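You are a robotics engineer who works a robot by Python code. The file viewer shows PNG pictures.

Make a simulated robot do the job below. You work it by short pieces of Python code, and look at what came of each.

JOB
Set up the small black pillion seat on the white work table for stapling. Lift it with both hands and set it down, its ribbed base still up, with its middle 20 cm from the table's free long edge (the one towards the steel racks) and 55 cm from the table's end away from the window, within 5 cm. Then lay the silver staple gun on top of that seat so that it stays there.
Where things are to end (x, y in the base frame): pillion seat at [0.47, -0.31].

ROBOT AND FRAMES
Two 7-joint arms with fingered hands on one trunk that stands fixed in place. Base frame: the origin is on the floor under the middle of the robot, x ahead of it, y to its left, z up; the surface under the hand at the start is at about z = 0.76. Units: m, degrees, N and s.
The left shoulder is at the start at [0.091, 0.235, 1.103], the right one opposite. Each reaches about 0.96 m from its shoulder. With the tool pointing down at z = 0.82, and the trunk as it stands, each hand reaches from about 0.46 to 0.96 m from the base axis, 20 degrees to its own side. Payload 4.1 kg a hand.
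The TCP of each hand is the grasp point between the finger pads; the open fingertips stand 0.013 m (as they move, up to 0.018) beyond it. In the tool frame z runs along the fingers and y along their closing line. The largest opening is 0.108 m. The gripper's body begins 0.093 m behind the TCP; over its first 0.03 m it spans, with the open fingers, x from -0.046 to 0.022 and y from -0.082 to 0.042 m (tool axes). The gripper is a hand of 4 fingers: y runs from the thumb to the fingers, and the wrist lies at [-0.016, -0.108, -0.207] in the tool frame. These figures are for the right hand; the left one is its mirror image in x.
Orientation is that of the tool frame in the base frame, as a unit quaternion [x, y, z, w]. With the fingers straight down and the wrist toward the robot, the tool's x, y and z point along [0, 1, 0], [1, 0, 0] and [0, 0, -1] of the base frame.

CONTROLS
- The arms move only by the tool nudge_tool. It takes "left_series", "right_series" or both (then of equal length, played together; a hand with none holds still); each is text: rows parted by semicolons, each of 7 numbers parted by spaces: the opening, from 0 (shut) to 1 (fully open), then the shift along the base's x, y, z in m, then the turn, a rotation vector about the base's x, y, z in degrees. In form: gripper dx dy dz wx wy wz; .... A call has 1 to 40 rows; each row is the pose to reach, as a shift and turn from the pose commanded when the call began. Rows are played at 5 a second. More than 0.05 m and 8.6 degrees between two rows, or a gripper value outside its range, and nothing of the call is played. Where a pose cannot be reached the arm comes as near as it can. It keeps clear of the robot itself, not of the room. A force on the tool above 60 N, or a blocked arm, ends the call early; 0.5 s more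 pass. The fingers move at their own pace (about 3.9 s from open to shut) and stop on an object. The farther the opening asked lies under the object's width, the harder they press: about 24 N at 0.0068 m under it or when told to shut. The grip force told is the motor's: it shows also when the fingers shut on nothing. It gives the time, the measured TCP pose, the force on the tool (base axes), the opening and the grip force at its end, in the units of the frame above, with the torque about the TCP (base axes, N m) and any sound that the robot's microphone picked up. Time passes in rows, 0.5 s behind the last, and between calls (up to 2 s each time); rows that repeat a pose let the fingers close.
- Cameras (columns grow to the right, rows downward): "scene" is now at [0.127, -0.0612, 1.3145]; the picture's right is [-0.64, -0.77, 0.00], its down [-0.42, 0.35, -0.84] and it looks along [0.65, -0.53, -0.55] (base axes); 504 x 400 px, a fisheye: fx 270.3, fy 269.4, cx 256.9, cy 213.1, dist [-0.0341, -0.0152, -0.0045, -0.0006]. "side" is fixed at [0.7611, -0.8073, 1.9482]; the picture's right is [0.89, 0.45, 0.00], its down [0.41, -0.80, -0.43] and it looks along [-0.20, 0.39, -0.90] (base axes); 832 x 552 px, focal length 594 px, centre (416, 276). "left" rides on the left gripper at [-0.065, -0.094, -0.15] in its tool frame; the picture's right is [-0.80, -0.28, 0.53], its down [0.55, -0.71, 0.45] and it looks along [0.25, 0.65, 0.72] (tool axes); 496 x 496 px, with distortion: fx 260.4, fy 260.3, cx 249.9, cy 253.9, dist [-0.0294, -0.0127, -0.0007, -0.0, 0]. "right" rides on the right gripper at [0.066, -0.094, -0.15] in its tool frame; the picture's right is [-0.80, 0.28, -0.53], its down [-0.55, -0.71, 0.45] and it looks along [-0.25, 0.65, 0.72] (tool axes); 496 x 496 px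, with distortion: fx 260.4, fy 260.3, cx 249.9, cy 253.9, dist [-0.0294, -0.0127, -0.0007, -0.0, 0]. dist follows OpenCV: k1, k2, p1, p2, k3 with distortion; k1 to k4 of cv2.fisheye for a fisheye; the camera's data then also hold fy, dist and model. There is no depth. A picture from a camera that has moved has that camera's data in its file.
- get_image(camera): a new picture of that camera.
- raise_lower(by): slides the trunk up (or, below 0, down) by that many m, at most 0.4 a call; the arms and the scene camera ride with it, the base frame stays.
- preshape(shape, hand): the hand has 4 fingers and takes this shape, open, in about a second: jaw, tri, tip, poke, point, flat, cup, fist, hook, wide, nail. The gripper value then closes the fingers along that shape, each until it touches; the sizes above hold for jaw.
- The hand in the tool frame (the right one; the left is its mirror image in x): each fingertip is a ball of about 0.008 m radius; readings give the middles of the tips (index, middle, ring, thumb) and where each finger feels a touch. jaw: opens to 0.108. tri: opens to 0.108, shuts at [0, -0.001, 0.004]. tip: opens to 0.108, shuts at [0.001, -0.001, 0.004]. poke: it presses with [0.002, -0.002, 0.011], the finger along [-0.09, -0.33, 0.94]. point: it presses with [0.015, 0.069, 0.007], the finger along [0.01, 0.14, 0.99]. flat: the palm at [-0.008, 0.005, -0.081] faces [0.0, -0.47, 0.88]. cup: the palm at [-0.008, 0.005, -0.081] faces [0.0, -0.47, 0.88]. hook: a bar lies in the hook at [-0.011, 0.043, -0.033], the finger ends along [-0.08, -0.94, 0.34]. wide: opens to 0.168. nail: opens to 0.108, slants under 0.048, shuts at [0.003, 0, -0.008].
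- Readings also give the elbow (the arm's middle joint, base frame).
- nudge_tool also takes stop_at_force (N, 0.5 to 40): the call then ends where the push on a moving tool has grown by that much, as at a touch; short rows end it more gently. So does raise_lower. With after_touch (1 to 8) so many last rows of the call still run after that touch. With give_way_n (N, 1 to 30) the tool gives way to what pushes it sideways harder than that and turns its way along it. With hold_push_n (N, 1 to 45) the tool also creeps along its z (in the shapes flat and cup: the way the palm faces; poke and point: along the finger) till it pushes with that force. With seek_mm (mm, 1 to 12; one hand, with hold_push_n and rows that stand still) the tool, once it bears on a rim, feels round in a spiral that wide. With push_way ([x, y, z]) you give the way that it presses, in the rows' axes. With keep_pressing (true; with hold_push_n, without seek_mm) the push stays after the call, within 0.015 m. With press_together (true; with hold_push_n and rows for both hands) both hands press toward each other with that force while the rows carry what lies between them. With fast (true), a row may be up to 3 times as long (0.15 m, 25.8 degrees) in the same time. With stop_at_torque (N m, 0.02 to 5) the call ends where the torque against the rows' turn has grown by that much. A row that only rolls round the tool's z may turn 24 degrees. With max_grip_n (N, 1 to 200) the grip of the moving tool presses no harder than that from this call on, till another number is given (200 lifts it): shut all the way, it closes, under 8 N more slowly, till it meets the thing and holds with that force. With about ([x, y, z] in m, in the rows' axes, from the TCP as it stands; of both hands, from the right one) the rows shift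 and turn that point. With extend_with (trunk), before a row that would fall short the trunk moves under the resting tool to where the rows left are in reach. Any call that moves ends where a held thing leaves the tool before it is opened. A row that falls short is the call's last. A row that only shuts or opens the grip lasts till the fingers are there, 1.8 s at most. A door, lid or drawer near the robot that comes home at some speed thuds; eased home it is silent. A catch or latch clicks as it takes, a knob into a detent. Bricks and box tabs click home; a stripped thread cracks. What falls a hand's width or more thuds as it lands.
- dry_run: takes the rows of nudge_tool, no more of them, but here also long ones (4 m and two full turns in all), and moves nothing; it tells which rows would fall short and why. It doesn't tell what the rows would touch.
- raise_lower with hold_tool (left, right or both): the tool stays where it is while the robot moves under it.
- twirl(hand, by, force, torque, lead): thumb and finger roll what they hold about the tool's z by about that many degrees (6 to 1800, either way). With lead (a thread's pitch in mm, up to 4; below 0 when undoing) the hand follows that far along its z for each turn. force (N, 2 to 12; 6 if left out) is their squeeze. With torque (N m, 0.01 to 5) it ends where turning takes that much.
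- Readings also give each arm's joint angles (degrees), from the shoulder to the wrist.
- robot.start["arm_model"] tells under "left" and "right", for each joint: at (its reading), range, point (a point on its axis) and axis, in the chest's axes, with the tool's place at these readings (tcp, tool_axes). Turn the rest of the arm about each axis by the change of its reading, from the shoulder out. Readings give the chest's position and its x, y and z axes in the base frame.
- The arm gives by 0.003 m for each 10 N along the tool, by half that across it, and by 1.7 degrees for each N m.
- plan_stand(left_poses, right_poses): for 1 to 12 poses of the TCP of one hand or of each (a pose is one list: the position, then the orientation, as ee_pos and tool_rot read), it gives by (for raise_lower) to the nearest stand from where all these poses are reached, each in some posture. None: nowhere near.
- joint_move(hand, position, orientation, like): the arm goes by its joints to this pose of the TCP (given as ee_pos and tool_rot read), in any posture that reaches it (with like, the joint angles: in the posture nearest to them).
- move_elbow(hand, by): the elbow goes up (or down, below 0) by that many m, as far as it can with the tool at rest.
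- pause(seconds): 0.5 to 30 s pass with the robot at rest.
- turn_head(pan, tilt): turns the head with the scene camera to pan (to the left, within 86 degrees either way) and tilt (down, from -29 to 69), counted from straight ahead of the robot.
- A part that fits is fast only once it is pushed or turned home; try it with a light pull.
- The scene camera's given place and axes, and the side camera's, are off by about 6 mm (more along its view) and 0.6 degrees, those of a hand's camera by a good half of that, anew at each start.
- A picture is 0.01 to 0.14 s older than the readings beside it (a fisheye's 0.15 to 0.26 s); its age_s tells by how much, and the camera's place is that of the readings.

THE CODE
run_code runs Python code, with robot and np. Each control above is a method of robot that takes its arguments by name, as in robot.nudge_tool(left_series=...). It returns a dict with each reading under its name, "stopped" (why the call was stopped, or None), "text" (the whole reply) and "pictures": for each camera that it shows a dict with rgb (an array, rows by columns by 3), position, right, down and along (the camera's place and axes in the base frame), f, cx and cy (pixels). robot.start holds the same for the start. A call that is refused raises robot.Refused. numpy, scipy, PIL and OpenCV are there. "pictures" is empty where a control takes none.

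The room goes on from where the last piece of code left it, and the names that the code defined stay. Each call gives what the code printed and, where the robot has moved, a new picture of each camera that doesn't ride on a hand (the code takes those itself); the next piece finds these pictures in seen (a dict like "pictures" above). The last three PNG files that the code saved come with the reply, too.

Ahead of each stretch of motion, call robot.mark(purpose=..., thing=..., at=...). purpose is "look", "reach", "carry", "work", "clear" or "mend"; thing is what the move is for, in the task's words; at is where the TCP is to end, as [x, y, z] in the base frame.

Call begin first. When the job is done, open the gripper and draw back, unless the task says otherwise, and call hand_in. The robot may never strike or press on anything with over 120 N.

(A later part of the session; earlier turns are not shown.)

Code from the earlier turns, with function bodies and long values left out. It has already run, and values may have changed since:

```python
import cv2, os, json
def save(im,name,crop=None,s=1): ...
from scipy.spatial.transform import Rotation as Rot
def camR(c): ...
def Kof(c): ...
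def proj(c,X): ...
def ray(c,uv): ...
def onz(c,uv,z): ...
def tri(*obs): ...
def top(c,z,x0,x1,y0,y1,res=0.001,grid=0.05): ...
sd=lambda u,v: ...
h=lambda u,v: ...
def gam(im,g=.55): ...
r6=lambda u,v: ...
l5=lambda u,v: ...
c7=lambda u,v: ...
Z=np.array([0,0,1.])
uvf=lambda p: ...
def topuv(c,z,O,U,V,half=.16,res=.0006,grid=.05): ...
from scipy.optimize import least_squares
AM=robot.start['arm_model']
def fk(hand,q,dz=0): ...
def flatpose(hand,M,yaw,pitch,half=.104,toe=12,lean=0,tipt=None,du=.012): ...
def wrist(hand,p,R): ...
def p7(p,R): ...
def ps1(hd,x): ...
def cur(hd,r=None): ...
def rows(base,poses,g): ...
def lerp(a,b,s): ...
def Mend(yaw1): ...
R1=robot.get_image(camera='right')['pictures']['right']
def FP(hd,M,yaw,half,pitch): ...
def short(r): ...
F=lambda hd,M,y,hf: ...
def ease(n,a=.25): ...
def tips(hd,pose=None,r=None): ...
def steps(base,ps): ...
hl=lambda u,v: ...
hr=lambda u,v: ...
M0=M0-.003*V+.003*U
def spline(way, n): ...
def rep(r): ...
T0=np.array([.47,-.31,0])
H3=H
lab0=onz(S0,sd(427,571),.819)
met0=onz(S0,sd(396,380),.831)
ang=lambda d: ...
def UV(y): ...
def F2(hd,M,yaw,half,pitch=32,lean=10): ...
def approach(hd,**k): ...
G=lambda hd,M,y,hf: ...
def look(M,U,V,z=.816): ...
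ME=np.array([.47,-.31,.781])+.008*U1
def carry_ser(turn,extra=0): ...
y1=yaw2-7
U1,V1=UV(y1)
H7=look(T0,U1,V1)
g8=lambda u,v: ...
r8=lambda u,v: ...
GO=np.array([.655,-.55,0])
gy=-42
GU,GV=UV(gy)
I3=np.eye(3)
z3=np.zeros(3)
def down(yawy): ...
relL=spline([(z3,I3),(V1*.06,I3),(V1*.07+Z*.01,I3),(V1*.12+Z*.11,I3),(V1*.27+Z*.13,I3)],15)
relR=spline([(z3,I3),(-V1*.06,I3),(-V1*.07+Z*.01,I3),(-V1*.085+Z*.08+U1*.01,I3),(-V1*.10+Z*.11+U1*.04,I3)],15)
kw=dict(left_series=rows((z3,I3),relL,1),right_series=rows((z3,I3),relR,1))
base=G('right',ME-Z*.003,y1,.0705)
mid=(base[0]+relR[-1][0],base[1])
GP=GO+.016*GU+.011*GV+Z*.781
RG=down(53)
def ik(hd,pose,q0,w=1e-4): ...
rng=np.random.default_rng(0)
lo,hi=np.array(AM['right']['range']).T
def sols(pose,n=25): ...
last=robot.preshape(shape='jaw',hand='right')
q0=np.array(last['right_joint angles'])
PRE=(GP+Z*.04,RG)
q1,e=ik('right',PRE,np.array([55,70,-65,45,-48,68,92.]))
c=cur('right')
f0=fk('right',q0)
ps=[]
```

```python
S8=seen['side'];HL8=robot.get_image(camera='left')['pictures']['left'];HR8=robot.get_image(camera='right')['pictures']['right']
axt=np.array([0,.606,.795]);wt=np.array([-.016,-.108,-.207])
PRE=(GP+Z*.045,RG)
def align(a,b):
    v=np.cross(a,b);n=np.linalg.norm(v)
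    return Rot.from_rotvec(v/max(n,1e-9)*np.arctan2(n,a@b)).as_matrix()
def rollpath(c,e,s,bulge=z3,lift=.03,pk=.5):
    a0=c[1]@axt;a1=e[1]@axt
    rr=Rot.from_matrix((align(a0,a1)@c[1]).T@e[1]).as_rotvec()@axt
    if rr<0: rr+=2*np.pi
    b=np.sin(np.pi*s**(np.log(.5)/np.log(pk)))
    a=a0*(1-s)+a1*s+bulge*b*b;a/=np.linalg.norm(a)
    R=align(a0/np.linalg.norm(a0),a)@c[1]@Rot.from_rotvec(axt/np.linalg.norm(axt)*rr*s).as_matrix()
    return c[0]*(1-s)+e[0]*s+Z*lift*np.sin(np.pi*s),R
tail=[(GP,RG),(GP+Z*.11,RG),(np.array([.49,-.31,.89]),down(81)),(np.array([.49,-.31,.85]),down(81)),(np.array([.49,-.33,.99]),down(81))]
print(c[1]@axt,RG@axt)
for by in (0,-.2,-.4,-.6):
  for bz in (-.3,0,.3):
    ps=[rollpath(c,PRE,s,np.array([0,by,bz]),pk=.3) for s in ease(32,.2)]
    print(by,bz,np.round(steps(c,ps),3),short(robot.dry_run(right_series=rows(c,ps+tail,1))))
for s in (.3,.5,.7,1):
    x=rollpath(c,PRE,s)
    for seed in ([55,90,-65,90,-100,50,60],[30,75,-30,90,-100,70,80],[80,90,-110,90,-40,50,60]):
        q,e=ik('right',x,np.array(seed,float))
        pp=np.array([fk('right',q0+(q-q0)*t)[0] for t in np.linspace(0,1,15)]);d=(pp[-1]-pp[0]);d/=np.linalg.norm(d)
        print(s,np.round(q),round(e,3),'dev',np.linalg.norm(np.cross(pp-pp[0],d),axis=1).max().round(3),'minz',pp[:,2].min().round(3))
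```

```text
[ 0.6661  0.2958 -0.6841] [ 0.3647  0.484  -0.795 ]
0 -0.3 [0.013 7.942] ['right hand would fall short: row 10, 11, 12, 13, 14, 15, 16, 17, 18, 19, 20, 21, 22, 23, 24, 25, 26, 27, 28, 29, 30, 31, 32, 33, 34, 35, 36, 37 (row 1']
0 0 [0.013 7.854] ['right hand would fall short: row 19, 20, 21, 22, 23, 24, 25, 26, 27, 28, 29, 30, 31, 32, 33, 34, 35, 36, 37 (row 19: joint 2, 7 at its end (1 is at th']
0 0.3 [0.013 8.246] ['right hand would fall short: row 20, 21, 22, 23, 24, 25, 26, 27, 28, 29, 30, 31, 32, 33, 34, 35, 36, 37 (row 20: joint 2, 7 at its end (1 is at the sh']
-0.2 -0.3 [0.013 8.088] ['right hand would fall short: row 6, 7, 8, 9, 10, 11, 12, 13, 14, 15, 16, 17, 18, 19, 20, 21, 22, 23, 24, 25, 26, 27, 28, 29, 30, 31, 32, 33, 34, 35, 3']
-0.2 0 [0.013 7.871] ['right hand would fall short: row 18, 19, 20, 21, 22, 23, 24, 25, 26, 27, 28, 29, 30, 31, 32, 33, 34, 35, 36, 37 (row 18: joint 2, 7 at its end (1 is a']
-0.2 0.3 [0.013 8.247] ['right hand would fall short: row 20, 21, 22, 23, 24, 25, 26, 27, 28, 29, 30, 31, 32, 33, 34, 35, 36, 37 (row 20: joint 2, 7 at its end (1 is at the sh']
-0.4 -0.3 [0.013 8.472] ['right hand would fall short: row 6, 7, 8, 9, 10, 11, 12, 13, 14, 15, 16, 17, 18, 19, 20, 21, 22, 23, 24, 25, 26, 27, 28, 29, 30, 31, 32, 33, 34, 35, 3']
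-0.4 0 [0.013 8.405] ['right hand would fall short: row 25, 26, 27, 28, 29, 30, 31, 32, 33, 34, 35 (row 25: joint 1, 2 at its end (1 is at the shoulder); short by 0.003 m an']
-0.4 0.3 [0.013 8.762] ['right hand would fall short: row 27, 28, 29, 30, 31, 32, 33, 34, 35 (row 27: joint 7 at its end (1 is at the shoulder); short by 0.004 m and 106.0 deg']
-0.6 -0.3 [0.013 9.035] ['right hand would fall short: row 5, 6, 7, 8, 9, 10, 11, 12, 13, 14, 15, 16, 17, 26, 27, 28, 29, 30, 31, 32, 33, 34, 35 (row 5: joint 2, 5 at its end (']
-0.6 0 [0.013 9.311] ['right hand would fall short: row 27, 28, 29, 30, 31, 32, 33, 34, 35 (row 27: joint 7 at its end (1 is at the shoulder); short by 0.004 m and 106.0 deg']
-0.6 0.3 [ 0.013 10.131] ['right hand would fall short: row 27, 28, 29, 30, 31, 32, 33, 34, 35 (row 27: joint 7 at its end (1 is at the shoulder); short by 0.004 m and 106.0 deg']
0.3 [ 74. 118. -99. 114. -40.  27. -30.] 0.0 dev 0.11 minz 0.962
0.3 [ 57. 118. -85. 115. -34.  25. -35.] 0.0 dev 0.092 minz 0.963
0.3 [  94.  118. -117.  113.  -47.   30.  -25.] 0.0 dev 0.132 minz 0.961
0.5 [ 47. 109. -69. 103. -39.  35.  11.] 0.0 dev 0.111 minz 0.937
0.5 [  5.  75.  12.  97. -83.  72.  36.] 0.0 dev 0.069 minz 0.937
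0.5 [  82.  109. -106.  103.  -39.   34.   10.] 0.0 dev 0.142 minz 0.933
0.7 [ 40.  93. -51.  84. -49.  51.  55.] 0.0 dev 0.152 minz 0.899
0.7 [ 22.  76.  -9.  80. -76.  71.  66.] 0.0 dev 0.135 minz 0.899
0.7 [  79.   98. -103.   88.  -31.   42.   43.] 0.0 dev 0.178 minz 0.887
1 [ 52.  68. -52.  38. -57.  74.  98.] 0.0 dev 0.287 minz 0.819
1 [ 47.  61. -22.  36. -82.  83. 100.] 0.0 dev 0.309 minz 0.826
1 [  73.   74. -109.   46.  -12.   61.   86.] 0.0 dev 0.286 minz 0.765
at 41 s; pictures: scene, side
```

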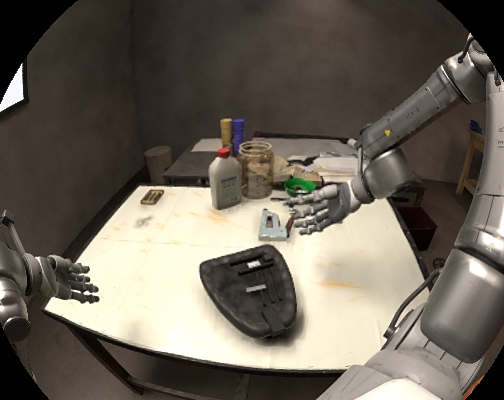

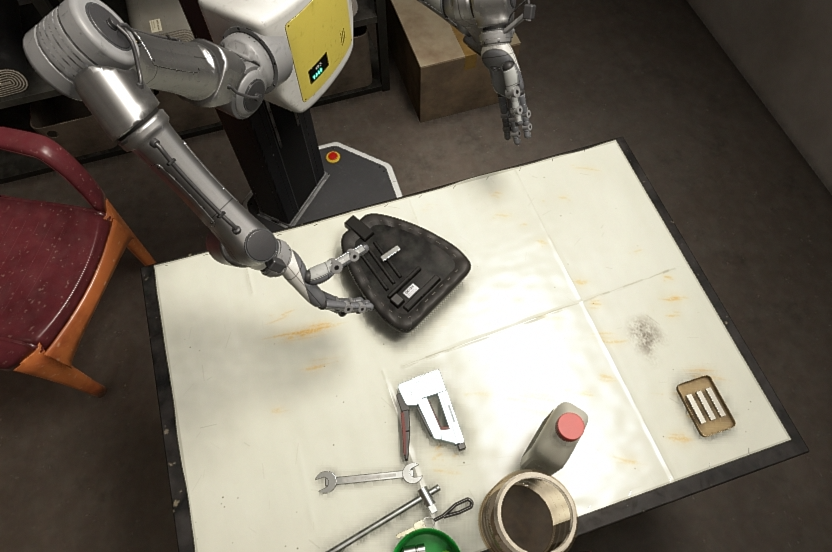

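```python
print(f0[0]-c[0],np.degrees(Rot.from_matrix(f0[1]@c[1].T).magnitude()))
x=rollpath(c,PRE,.5)
q,e=ik('right',x,np.array([25,97,-38,100,-55,48,18.]))
pp=[fk('right',q0+(q-q0)*t) for t in np.linspace(0,1,9)]
print(q,e)
for p,R,pts in pp: print(p,tips('right',(p,R))[:,2].min().round(3),pts[3])
if e<.01 and min(tips('right',(p,R))[:,2].min() for p,R,_ in pp)>.87:
    robot.mark(purpose='reach',thing='staple gun',at=[float(v) for v in GP])
    v=p7(*x)
    last=robot.joint_move(hand='right',position=v[:3],orientation=v[3:],like=[float(a) for a in q]);rep(last)
    c=cur('right')
    ps=[rollpath(c,PRE,s,lift=.012) for s in ease(17,.2)];print(steps(c,ps))
    print(short(robot.dry_run(right_series=rows(c,ps+tail,1))))
    HR9=robot.get_image(camera='right')['pictures']['right'];save(gam(HR9['rgb'],.8),'r.png',s=1.5)
```

```text
[-0.0034  0.0006  0.0023] 0.18775870663396202
[ 18.9618 107.4641 -38.8774 101.57   -40.4967  36.177   13.4227] 2.899180190248888e-05
[ 0.4634 -0.4388  0.9904] 0.918 [ 0.1044 -0.4742  1.3893]
[ 0.4999 -0.4712  1.0023] 0.928 [ 0.0949 -0.4979  1.3704]
[ 0.5252 -0.5047  1.0069] 0.932 [ 0.0878 -0.5201  1.3491]
[ 0.5412 -0.5337  1.0026] 0.928 [ 0.0835 -0.5403  1.3259]
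[ 0.5506 -0.5532  0.99  ] 0.918 [ 0.082  -0.5586  1.3011]
[ 0.5563 -0.5595  0.9723] 0.905 [ 0.0834 -0.5745  1.275 ]
[ 0.5606 -0.5512  0.954 ] 0.893 [ 0.0877 -0.5881  1.2481]
[ 0.5652 -0.5289  0.9407] 0.885 [ 0.095  -0.5992  1.2207]
[ 0.5705 -0.496   0.937 ] 0.89 [ 0.1051 -0.6075  1.1933]
stopped None t 43.6
left_ee_pos: [0.5434, -0.024, 1.0078]
left_tool_rot: [0.135, 0.768, -0.589, 0.214]
left_force: [0.7, 0.7, 0.5]
left_torque: [-0.01, 0.02, -0.01]
left_grip_width: 0.1041
left_gripper_force: 0.0
left_fingertips: [[-0.0135, 0.104, -0.0271], [0.0123, 0.1114, -0.0166], [0.0348, 0.1049, -0.0266], [-0.0144, 0.0531, -0.0293]]
left_joint angles: [44.8, 23.6, -24.7, 138.4, 52.7, -100.8, 162.7]
left_elbow: [0.373, 0.3398, 0.8629]
right_ee_pos: [0.5719, -0.4954, 0.9368]
right_tool_rot: [-0.327, 0.786, -0.218, 0.478]
right_force: [0.3, -0.5, -0.9]
right_torque: [-0.04, 0.04, -0.04]
right_grip_width: 0.1059
right_gripper_force: 0.1
right_fingertips: [[0.0079, 0.0613, 0.0046], [-0.0098, 0.0618, 0.0036], [-0.0268, 0.062, 0.0003], [-0.0067, -0.0607, 0.0024]]
right_joint angles: [17.7, 108.5, -38.1, 102.6, -39.7, 35.2, 13.3]
right_elbow: [0.1045, -0.6044, 1.2013]
chest position: [0.0032, -0.0015, 1.0884]
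(np.float64(0.013472006641225873), np.float64(7.377210159456695))
['every row is in reach']
at 44 s; pictures: scene, side, r.png
```

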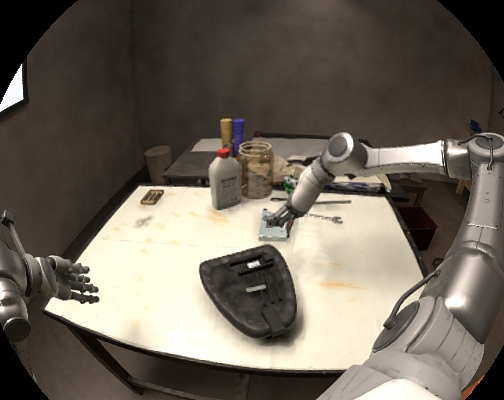

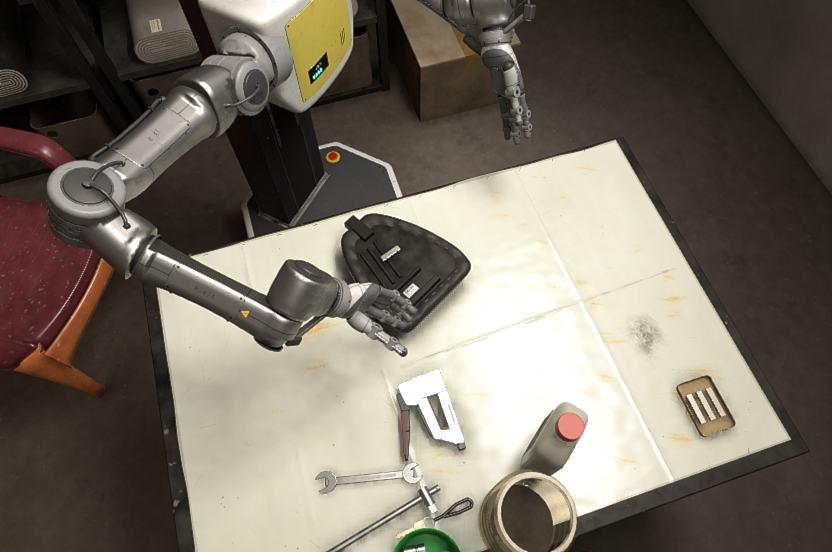

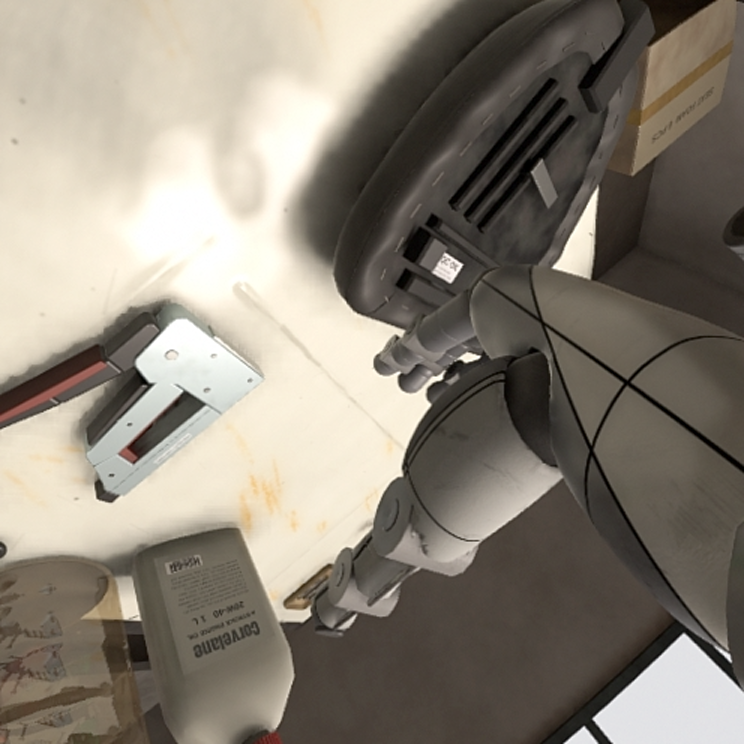

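```python
GP=GO+.015*GU+.013*GV+Z*.781;PRE=(GP+Z*.035,RG)
ps=[rollpath(c,PRE,s,lift=.015) for s in ease(17,.2)]
print([round(float(tips('right',x)[:,2].min()),3) for x in ps])
last=robot.nudge_tool(right_series=rows(c,ps,list(np.interp(np.arange(17),[0,11],[.97,.70]))))
def repR(r):
    print('stopped',r['stopped'],'t',r['clock'])
    for l in r['text'].split('\n'):
        if not any(k in l for k in('left','chest','head pan','clock:','_shape')): print(l)
repR(last);print(PRE[0],(tips('right')-GO)@np.column_stack([GU,GV,Z]))
HR10=robot.get_image(camera='right')['pictures']['right'];save(gam(HR10['rgb'],.8),'r.png',s=2)
def gunview(cams,z=.783):
    ims=[]
    for cc in cams:
        im=topuv(cc,z,GO,GU,GV,half=.11,res=.00035,grid=.02)
        for t in tips('right'): cv2.circle(im,(int((.11-(t-GO)@GV)/.00035),int((.11-(t-GO)@GU)/.00035)),23,(0,255,0),1)
        ims.append(im)
    save(np.hstack(ims),'t.png')
gunview((HR9,HR10))
```

```text
[0.89, 0.889, 0.888, 0.886, 0.884, 0.881, 0.878, 0.874, 0.869, 0.862, 0.855, 0.846, 0.837, 0.827, 0.818, 0.813, 0.811]
stopped None t 47.4
right_ee_pos: [0.6731, -0.5512, 0.8162]
right_tool_rot: [0.315, 0.949, 0.0, -0.002]
right_force: [-0.7, 0.3, 0.0]
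right_torque: [0.03, 0.01, 0.02]
right_grip_width: 0.0753
right_gripper_force: 0.0
right_fingertips: [[0.0091, 0.0454, 0.004], [-0.0105, 0.0457, 0.0039], [-0.0274, 0.0461, 0.0002], [-0.0046, -0.0447, 0.0028]]
right_joint angles: [53.0, 70.1, -59.4, 41.1, -49.8, 71.0, 97.1]
right_elbow: [0.298, -0.5539, 1.0491]
right joints allow a turn about the tool's z of: [50.0, -20.0]
[ 0.6748 -0.5504  0.816 ] [[ 0.001   0.0556  0.8122]
 [ 0.0205  0.0577  0.8122]
 [ 0.0373  0.0596  0.8158]
 [ 0.0229 -0.0329  0.8134]]
at 47 s; pictures: scene, side, r.png, t.png
```

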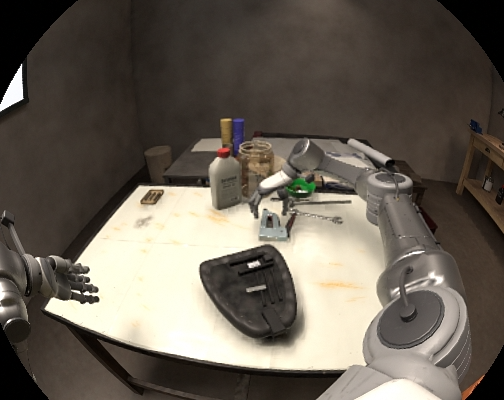

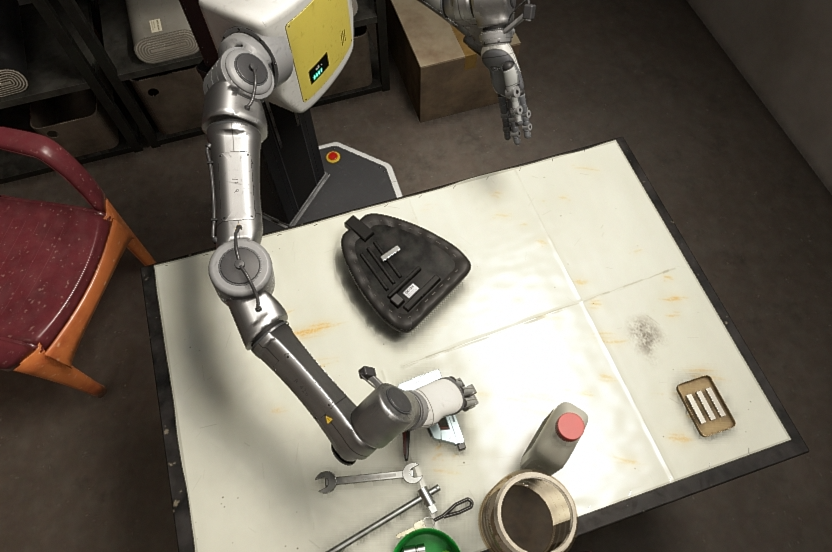

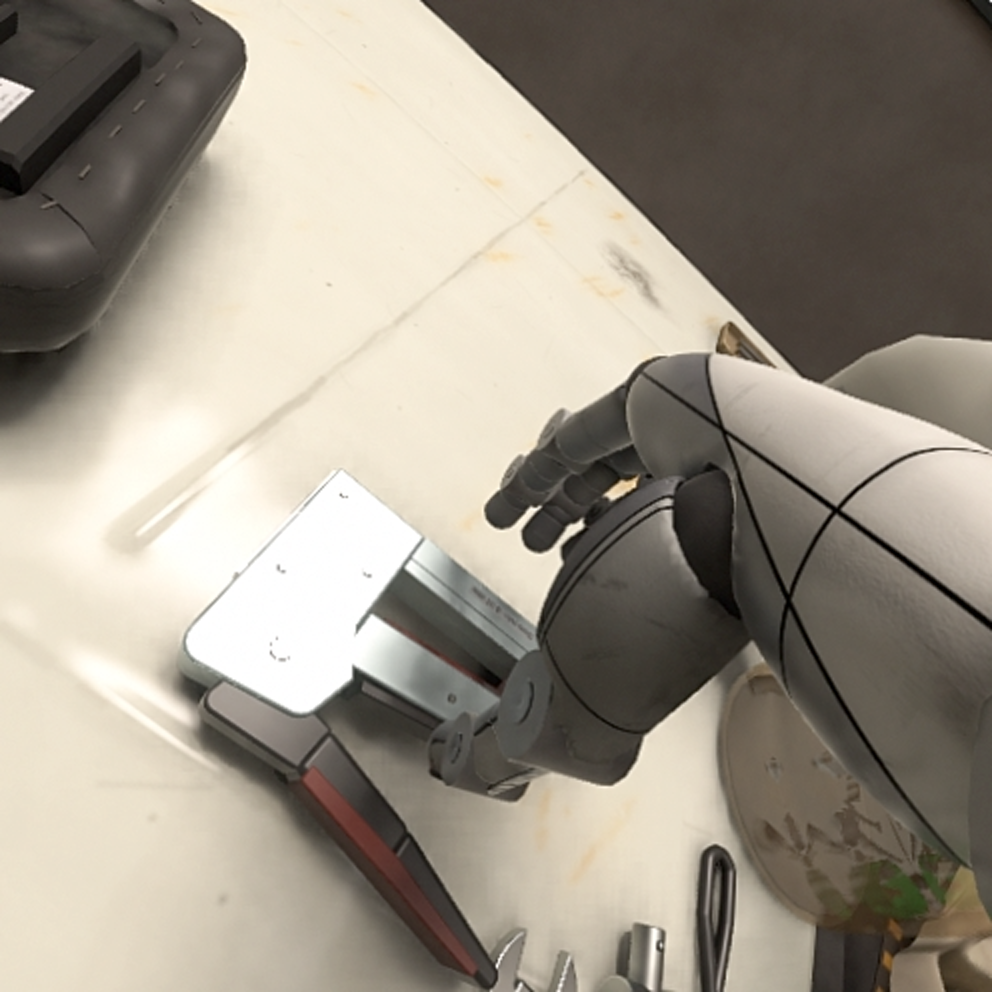

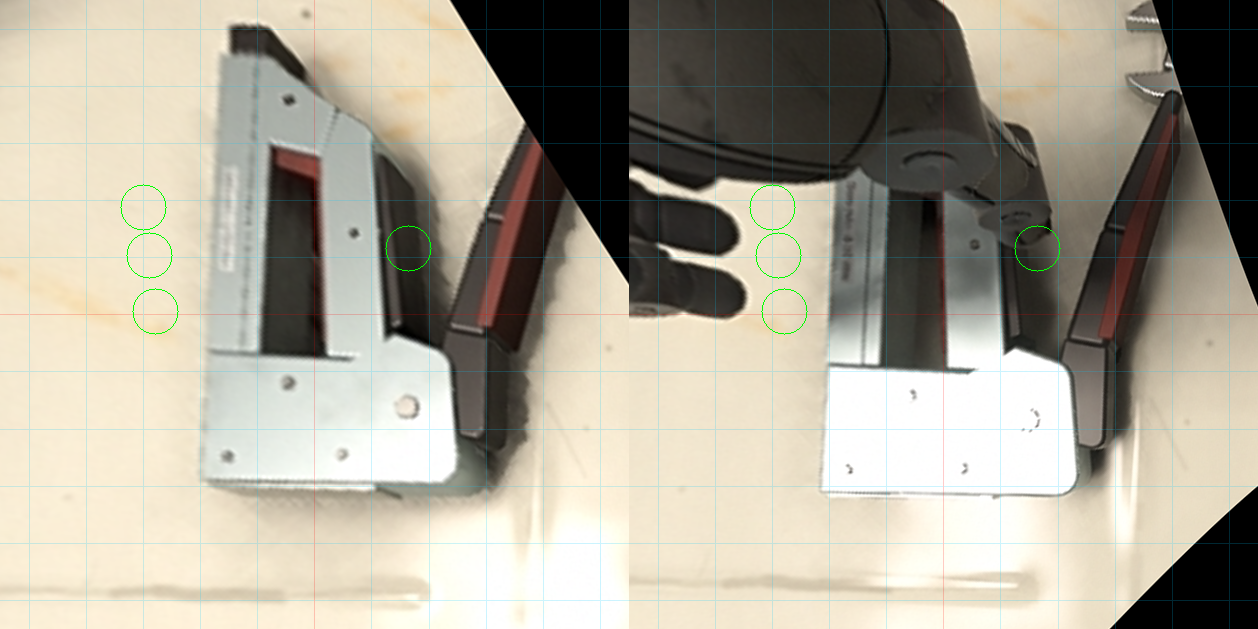

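```python
print(HR9['position'],HR10['position'])
def back(cc,px,py,half=.11,res=.00035,z=.783):
    X=GO+(half-py*res)*GU+(half-px*res)*GV;X[2]=z;return proj(cc,X)[0]
r7=lambda u,v:(90+(u+.5)/6-.5,(v+.5)/6-.5)
obs={'pivot':[(HR9,back(HR9,407,406)),(HR10,h(281,648)),(H7['right'],r7(577,336)),(R1,r8(359,486)),(H3['right'],hr(1048,48))],
'rivA':[(HR9,back(HR9,288,383)),(HR10,h(367,572)),(H7['right'],r7(434,500)),(R1,r8(315,337)),(H3['right'],hr(1008,90))],
'rivB':[(HR9,back(HR9,227,456)),(HR10,h(345,494)),(H7['right'],r7(443,686)),(R1,r8(214,287))],
'rivC':[(HR9,back(HR9,342,454)),(HR10,h(282,567)),(H7['right'],r7(554,507)),(R1,r8(279,425))],
'rivD':[(HR9,back(HR9,354,233)),(HR10,h(452,698)),(H7['right'],r7(365,212)),(R1,r8(471,365))]}
B=np.column_stack([GU,GV,Z])
for k,o in obs.items():
    X,e=tri(*o);print(k,(X-GO)@B,e)
    X,e=tri(*o[1:]);print('  no9',(X-GO)@B,e)
tp=tips('right');print(proj(HR10,tp)*2+.5)
def corr(cc,x):
    Rm=camR(cc);R2=Rot.from_rotvec(x[3:6]).as_matrix()@Rm;d=dict(cc)
    d['position']=cc['position']+x[:3]@Rm;d['right'],d['down'],d['along']=R2;return d
keys=list(obs);X0=np.concatenate([tri(*obs[k])[0] for k in keys])
def fun(x):
    r=[x[:3]/.003,x[3:6]/.006]
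    for i,k in enumerate(keys):
        for cc,uv in obs[k]: r.append((proj(corr(cc,x),x[6+3*i:9+3*i])[0]-uv)/1.)
    r.append((proj(corr(HR10,x),tp[:2])-np.array([h(502,512),h(539,535)])).ravel())
    return np.concatenate(r)
s=least_squares(fun,np.r_[np.zeros(6),X0]);XC=s.x[:6];print(XC,np.abs(s.fun).max(),s.fun.std());print((s.x[6:].reshape(-1,3)-GO)@B)
zt=s.x[6:].reshape(-1,3)[1:,2].mean()
gunview((corr(HR9,XC),corr(HR10,XC)),z=zt-.0005)
save(gam(seen['scene']['rgb'],.8),'c.png',crop=(235,165,325,250),s=10)
```

```text
[ 0.4444 -0.6044  1.0244] [ 0.5654 -0.5874  0.9649]
pivot [-0.0342 -0.0288  0.7827] [[4.3, 0.3], [4.3, 1.4], [2.1, 0.5], [1.6, 0.5], [1.4, 1.2]]
  no9 [-0.037  -0.0286  0.7855] [[2.0, -2.3], [1.5, 1.3], [1.5, 0.4], [0.7, 1.3]]
rivA [-0.0256  0.0132  0.7822] [[3.3, 0.2], [3.8, 0.9], [1.9, 0.7], [1.4, 0.4], [1.8, 0.9]]
  no9 [-0.0281  0.013   0.7848] [[2.1, -2.0], [1.4, 1.3], [1.3, 0.3], [1.2, 1.0]]
rivB [-0.0512  0.0354  0.7808] [[2.9, -0.1], [2.7, 2.2], [2.2, 1.2], [1.1, 0.3]]
  no9 [-0.0534  0.0352  0.7832] [[1.2, -0.7], [1.7, 1.9], [1.1, 0.2]]
rivC [-0.051  -0.0056  0.7815] [[3.7, -0.1], [3.6, 2.3], [2.4, 1.3], [1.3, 0.4]]
  no9 [-0.0534 -0.0055  0.7841] [[1.7, -1.2], [1.8, 2.1], [1.2, 0.3]]
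rivD [ 0.0288 -0.0089  0.7794] [[3.2, -0.3], [3.0, 1.6], [2.7, 1.9], [1.2, 0.3]]
  no9 [ 0.0252 -0.0091  0.7828] [[1.3, -1.5], [2.0, 2.3], [1.2, 0.3]]
[[506.4329 509.5249]
 [543.822  534.4309]
 [580.1354 551.4518]
 [463.5675 741.3284]]
[ 0.0024  0.0005  0.0035 -0.0015 -0.0003  0.0072] 1.4654096734288657 0.4705518161665313
[[-0.0334 -0.0269  0.7813]
 [-0.0251  0.015   0.7809]
 [-0.0508  0.037   0.7806]
 [-0.0504 -0.0039  0.7813]
 [ 0.0286 -0.0071  0.7804]]
at 47 s; pictures: t.png, c.png
```

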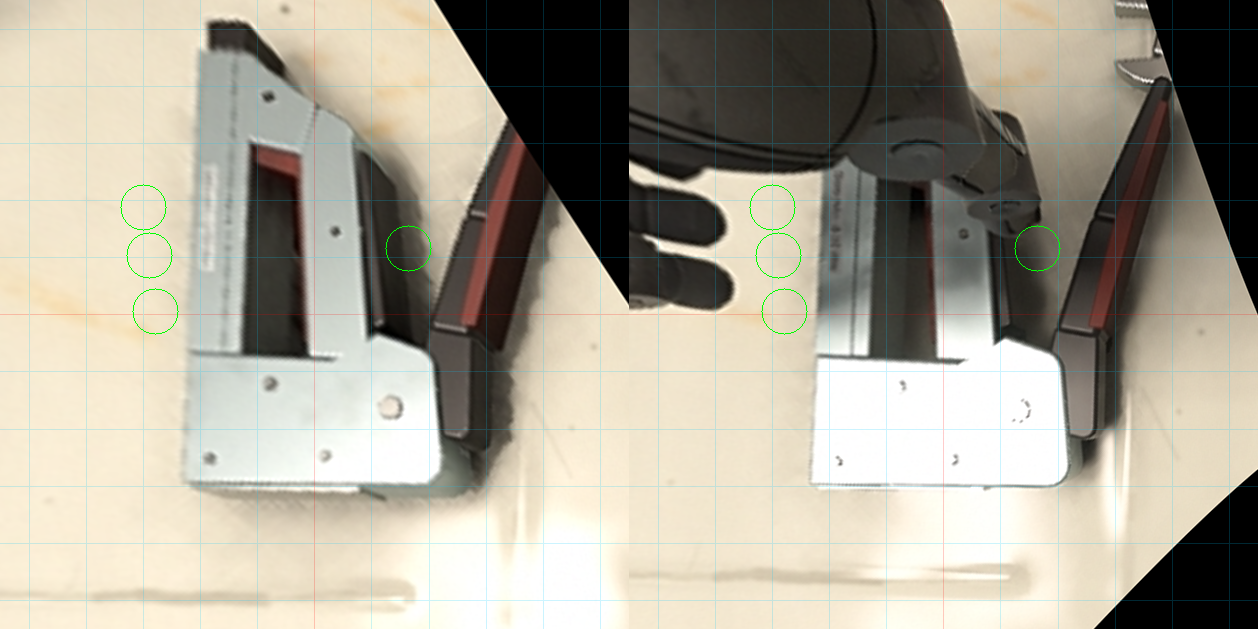

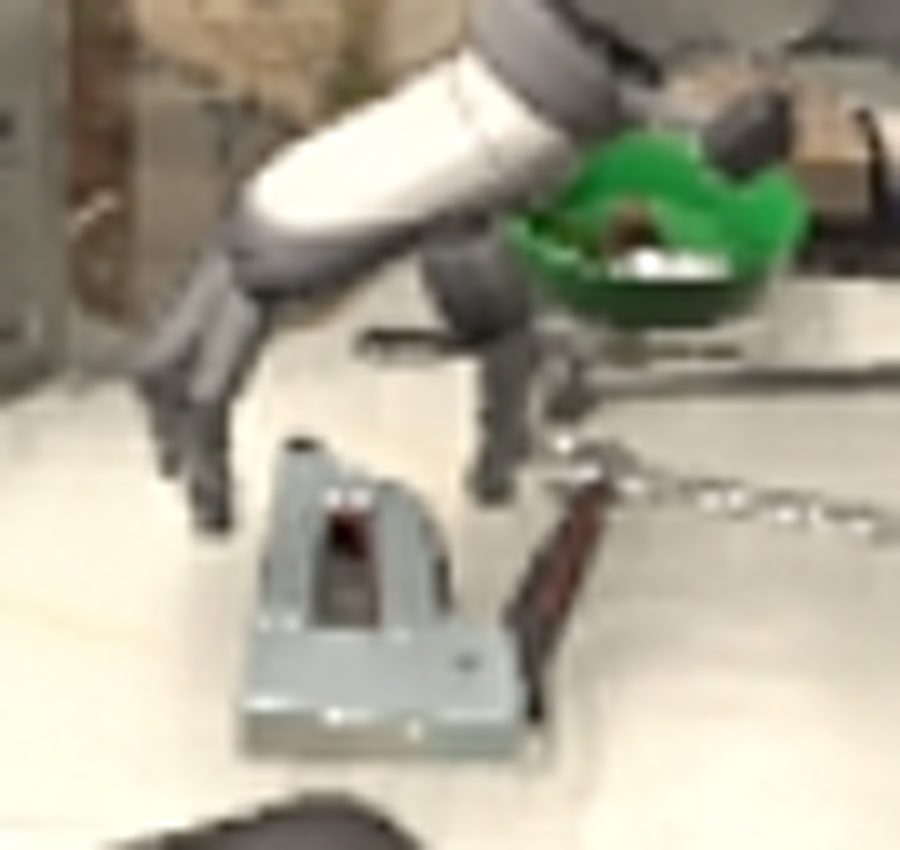

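```python
d=-.002*GU-Z*.042
ser='; '.join('0.70 %.4f %.4f %.4f 0 0 0'%tuple(d*s) for s in ease(8,.2))
last=robot.nudge_tool(right_series=ser,stop_at_force=6);repR(last);print((tips('right')-GO)@B)
if last['stopped'] is None and np.linalg.norm(last['right_force'])<6:
    last=robot.nudge_tool(right_series='; '.join(['0 0 0 0 0 0 0']*2));repR(last);print((tips('right')-GO)@B)
HR11=robot.get_image(camera='right')['pictures']['right'];save(gam(HR11['rgb'],.8),'r.png',s=2)
gunview((corr(HR10,XC),corr(HR11,XC)),z=zt-.0005);grasp=last
```

```text
stopped None t 49.9
right_ee_pos: [0.6727, -0.55, 0.7732]
right_tool_rot: [0.314, 0.949, -0.001, 0.0]
right_force: [0.1, -0.7, -0.2]
right_torque: [0.0, 0.0, 0.01]
right_grip_width: 0.0753
right_gripper_force: 0.0
right_fingertips: [[0.0091, 0.0454, 0.004], [-0.0105, 0.0457, 0.0039], [-0.0274, 0.0461, 0.0002], [-0.0046, -0.0447, 0.0028]]
right_joint angles: [50.0, 67.5, -59.2, 39.4, -49.2, 68.5, 94.1]
right_elbow: [0.3006, -0.5502, 1.0268]
right joints allow a turn about the tool's z of: [50.0, -20.0]
[[-0.0002  0.0562  0.7691]
 [ 0.0193  0.0583  0.7692]
 [ 0.0361  0.0603  0.7729]
 [ 0.0219 -0.0322  0.7705]]
stopped None t 51.8
right_ee_pos: [0.673, -0.5501, 0.7734]
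right_tool_rot: [0.315, 0.949, -0.002, 0.0]
right_force: [1.5, 0.0, 0.5]
right_mean force: [0.46, 0.12, 0.01]
right_torque: [-0.06, 0.0, -0.05]
right_grip_width: 0.0515
right_gripper_force: 23.8
right_fingertips: [[0.0098, 0.0373, 0.0038], [-0.0082, 0.0354, 0.0039], [-0.0267, 0.0332, 0.0001], [-0.0033, -0.0345, 0.0031]]
right_touch: [[0.0105, 0.0331, 0.0036], [-0.0091, 0.0307, 0.004], [-0.0256, 0.028, -0.0006], [-0.0029, -0.0294, 0.0031]]
right_joint angles: [50.1, 67.6, -59.2, 39.5, -49.2, 68.4, 94.3]
right_elbow: [0.2994, -0.5509, 1.0267]
right joints allow a turn about the tool's z of: [50.0, -20.0]
[[ 0.0003  0.0482  0.7694]
 [ 0.0184  0.048   0.7694]
 [ 0.037   0.0475  0.7732]
 [ 0.0199 -0.0221  0.7704]]
at 52 s; pictures: scene, side, r.png, t.png
```

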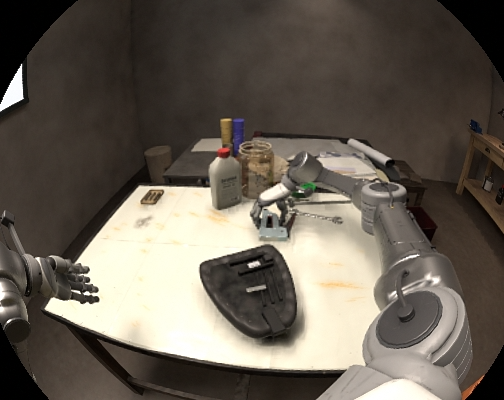

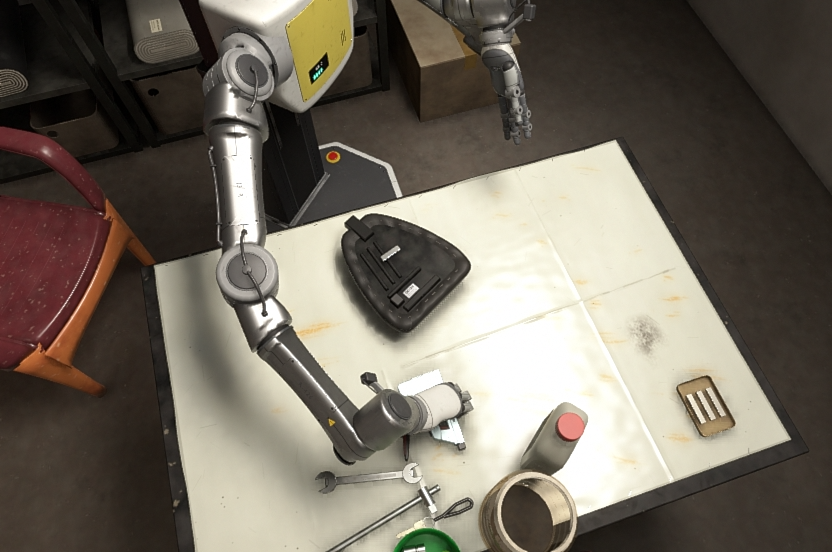

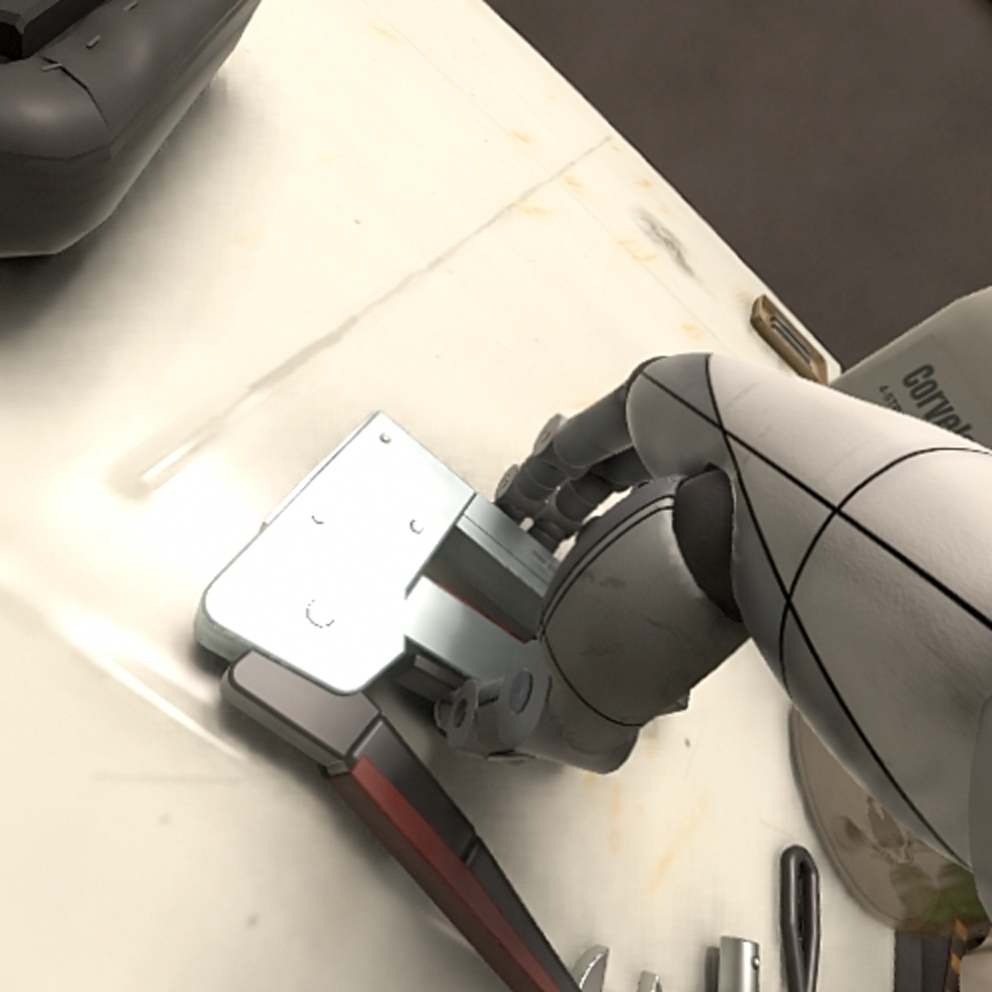

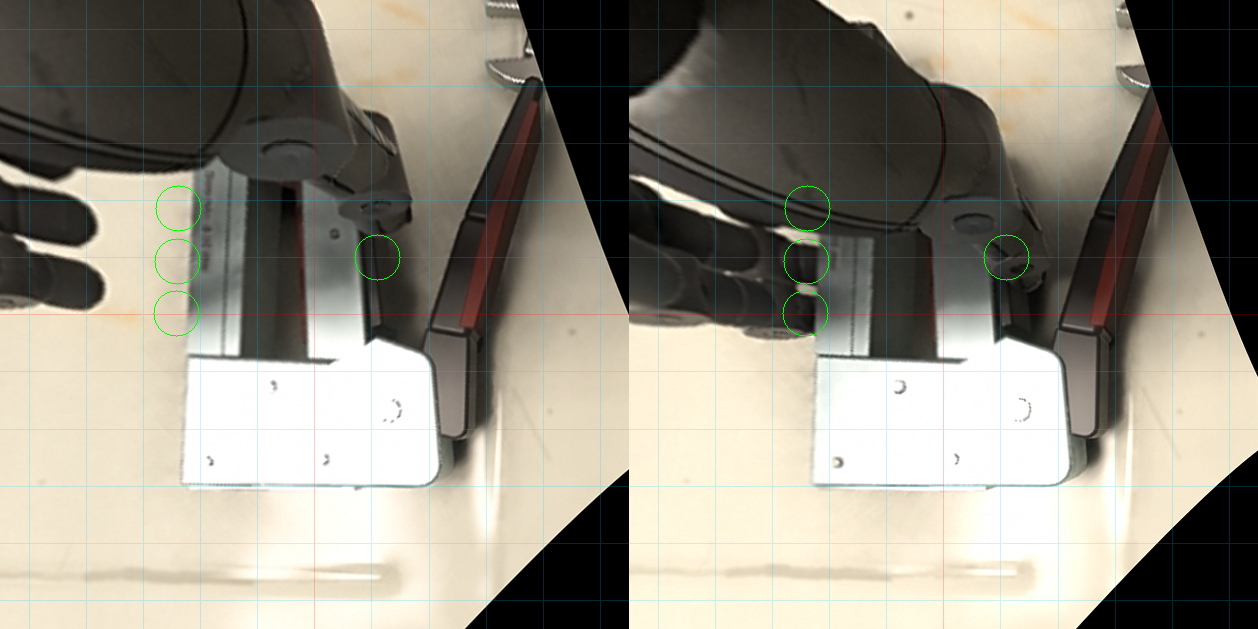

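```python
robot.mark(purpose='carry',thing='staple gun',at=[.495,-.31,.847])
ser='; '.join('0 0 0 %.4f 0 0 0'%(.03*s) for s in ease(5,.3))
last=robot.nudge_tool(right_series=ser);repR(last)
HR12=robot.get_image(camera='right')['pictures']['right']
save(gam(np.hstack([HR11['rgb'],HR12['rgb']]),.8),'r.png',s=1.5)
Fz=last['right_force'][2];T=np.array(last['right_torque']);rc=np.array([-T[1]/Fz,T[0]/Fz,0]);print('com',(cur('right')[0]+rc-GO)@B)
lab=onz(S8,(411,290.5),.819);met=onz(S8,(390,253.5),.831)
dy=ang(lab-met)-ang(lab0-met0);yaw3=-41+dy
M3=(lab+met)/2+Rot.from_euler('z',dy,degrees=True).apply(M0-(lab0+met0)/2);print(yaw3,M3);U3,V3=UV(yaw3)
save(np.hstack([gam(topuv(S8,.82,T0,U3,V3,res=.0005)),gam(topuv(corr(HR8,XC),.82,T0,U3,V3,res=.0005))]),'t.png')
```

```text
stopped None t 54.0
right_ee_pos: [0.6732, -0.5497, 0.8037]
right_tool_rot: [0.314, 0.949, -0.001, 0.001]
right_force: [0.1, 0.5, -5.3]
right_torque: [0.01, -0.12, 0.05]
right_grip_width: 0.0507
right_gripper_force: 24.5
right_fingertips: [[0.0098, 0.0373, 0.0038], [-0.0082, 0.0354, 0.0039], [-0.0267, 0.0332, 0.0001], [-0.0033, -0.0345, 0.0031]]
right_touch: [[0.0102, 0.0317, 0.0051], [-0.0091, 0.0298, 0.0041], [-0.0259, 0.0279, -0.0002], [-0.0026, -0.0285, 0.0032]]
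right_joint angles: [51.7, 70.1, -59.1, 42.2, -49.7, 69.6, 96.7]
right_elbow: [0.294, -0.5528, 1.0424]
right joints allow a turn about the tool's z of: [50.0, -20.0]
com [-0.0022 -0.0042  0.8037]
-14.853884751720663 [ 0.4785 -0.3164  0.785 ]
at 54 s; pictures: scene, side, r.png, t.png
```

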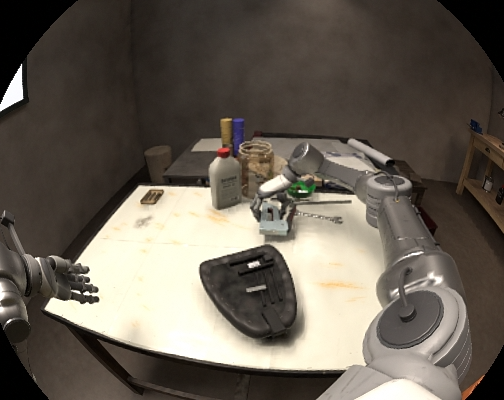

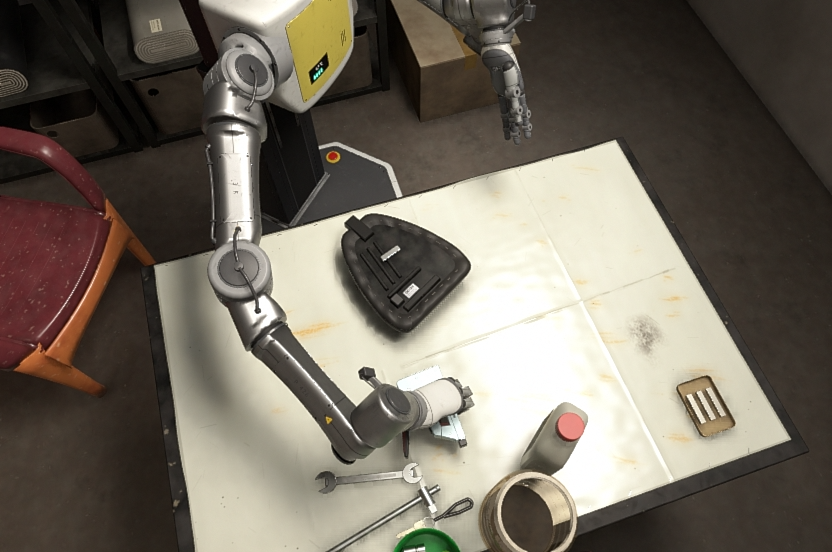

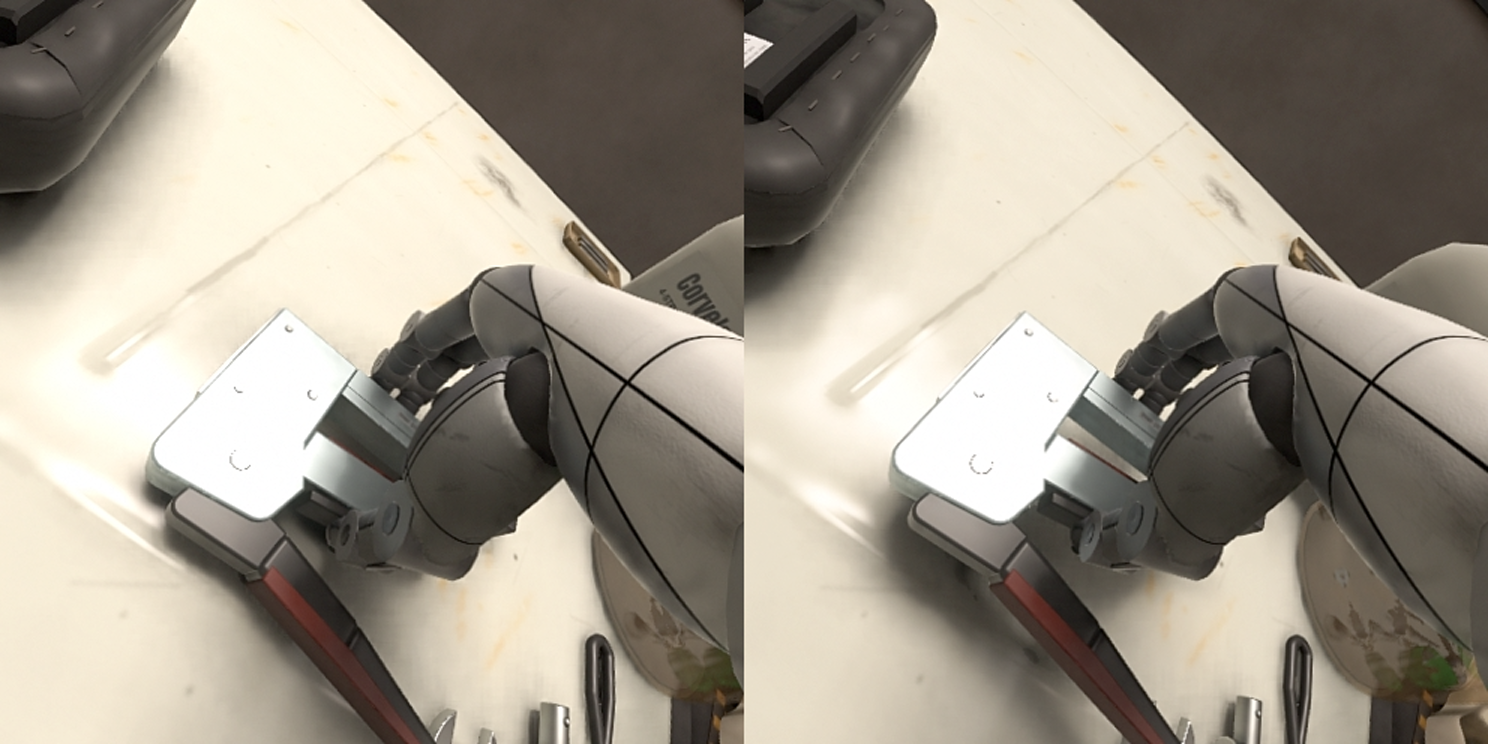

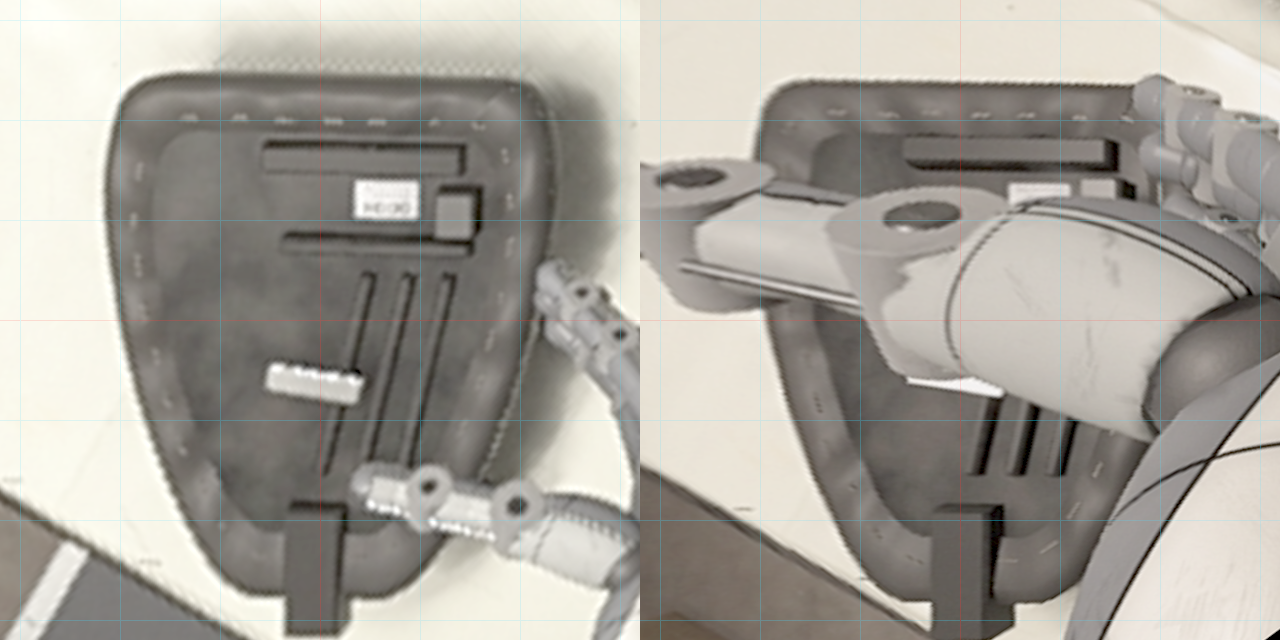

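```python
c=cur('right');turn=yaw3-gy
PT=T0+(.008+.0134)*U3+(-.013+.012)*V3+Z*.86
Rt=Rot.from_euler('z',turn,degrees=True).as_matrix()@c[1]
way=[c,(c[0]+Z*.10,c[1]),(lerp(c,(PT,Rt),.25)[0]*[1,1,0]+Z*.905,lerp(c,(PT,Rt),.4)[1]),(PT+Z*.04,Rt),(PT,Rt)]
ps=spline(way,20);print(steps(c,ps));print(np.array([[np.linalg.norm((x[0]-c[0])[:2]),x[0][2]-.0145] for x in ps]).T)
ser=rows(c,ps,0);d=robot.dry_run(right_series=ser);print(short(d))
if 'every row is in reach' in d['text']:
    robot.mark(purpose='carry',thing='staple gun',at=[float(PT[0]),float(PT[1]),.845])
    last=robot.nudge_tool(right_series=ser);repR(last)
    HR13=robot.get_image(camera='right')['pictures']['right'];HL13=robot.get_image(camera='left')['pictures']['left']
    save(gam(np.hstack([HL13['rgb'],HR13['rgb']]),.7),'r.png',s=1.5)
```

```text
(np.float64(0.03125331708999536), np.float64(2.734398026608903))
[[0.     0.0003 0.0017 0.0054 0.0134 0.0266 0.0444 0.0663 0.0919 0.1204
  0.1508 0.1821 0.2127 0.2412 0.2658 0.2829 0.2918 0.2954 0.2963 0.2963]
 [0.7918 0.7995 0.8111 0.8256 0.841  0.8546 0.8649 0.8723 0.8771 0.8798
  0.8805 0.8794 0.8767 0.8725 0.8668 0.8603 0.8544 0.8496 0.8466 0.8455]]
['every row is in reach']
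stopped None t 58.7
right_ee_pos: [0.4894, -0.3174, 0.8607]
right_tool_rot: [0.086, 0.996, 0.001, 0.0]
right_force: [-0.6, 0.9, -5.6]
right_torque: [0.05, -0.05, 0.0]
right_grip_width: 0.0499
right_gripper_force: 24.0
right_fingertips: [[0.0098, 0.0373, 0.0038], [-0.0098, 0.0341, 0.0045], [-0.0267, 0.0332, 0.0001], [-0.0033, -0.0345, 0.0031]]
right_touch: [[0.0096, 0.0318, 0.0041], [-0.0088, 0.0301, 0.0042], [-0.0257, 0.0273, -0.0004], [-0.003, -0.0295, 0.0033]]
right_joint angles: [45.0, 88.3, -55.3, 105.8, -55.9, 56.7, 114.4]
right_elbow: [0.2031, -0.6055, 1.1093]
right joints allow a turn about the tool's z of: [40.0, -310.0]
at 59 s; pictures: scene, side, r.png
```

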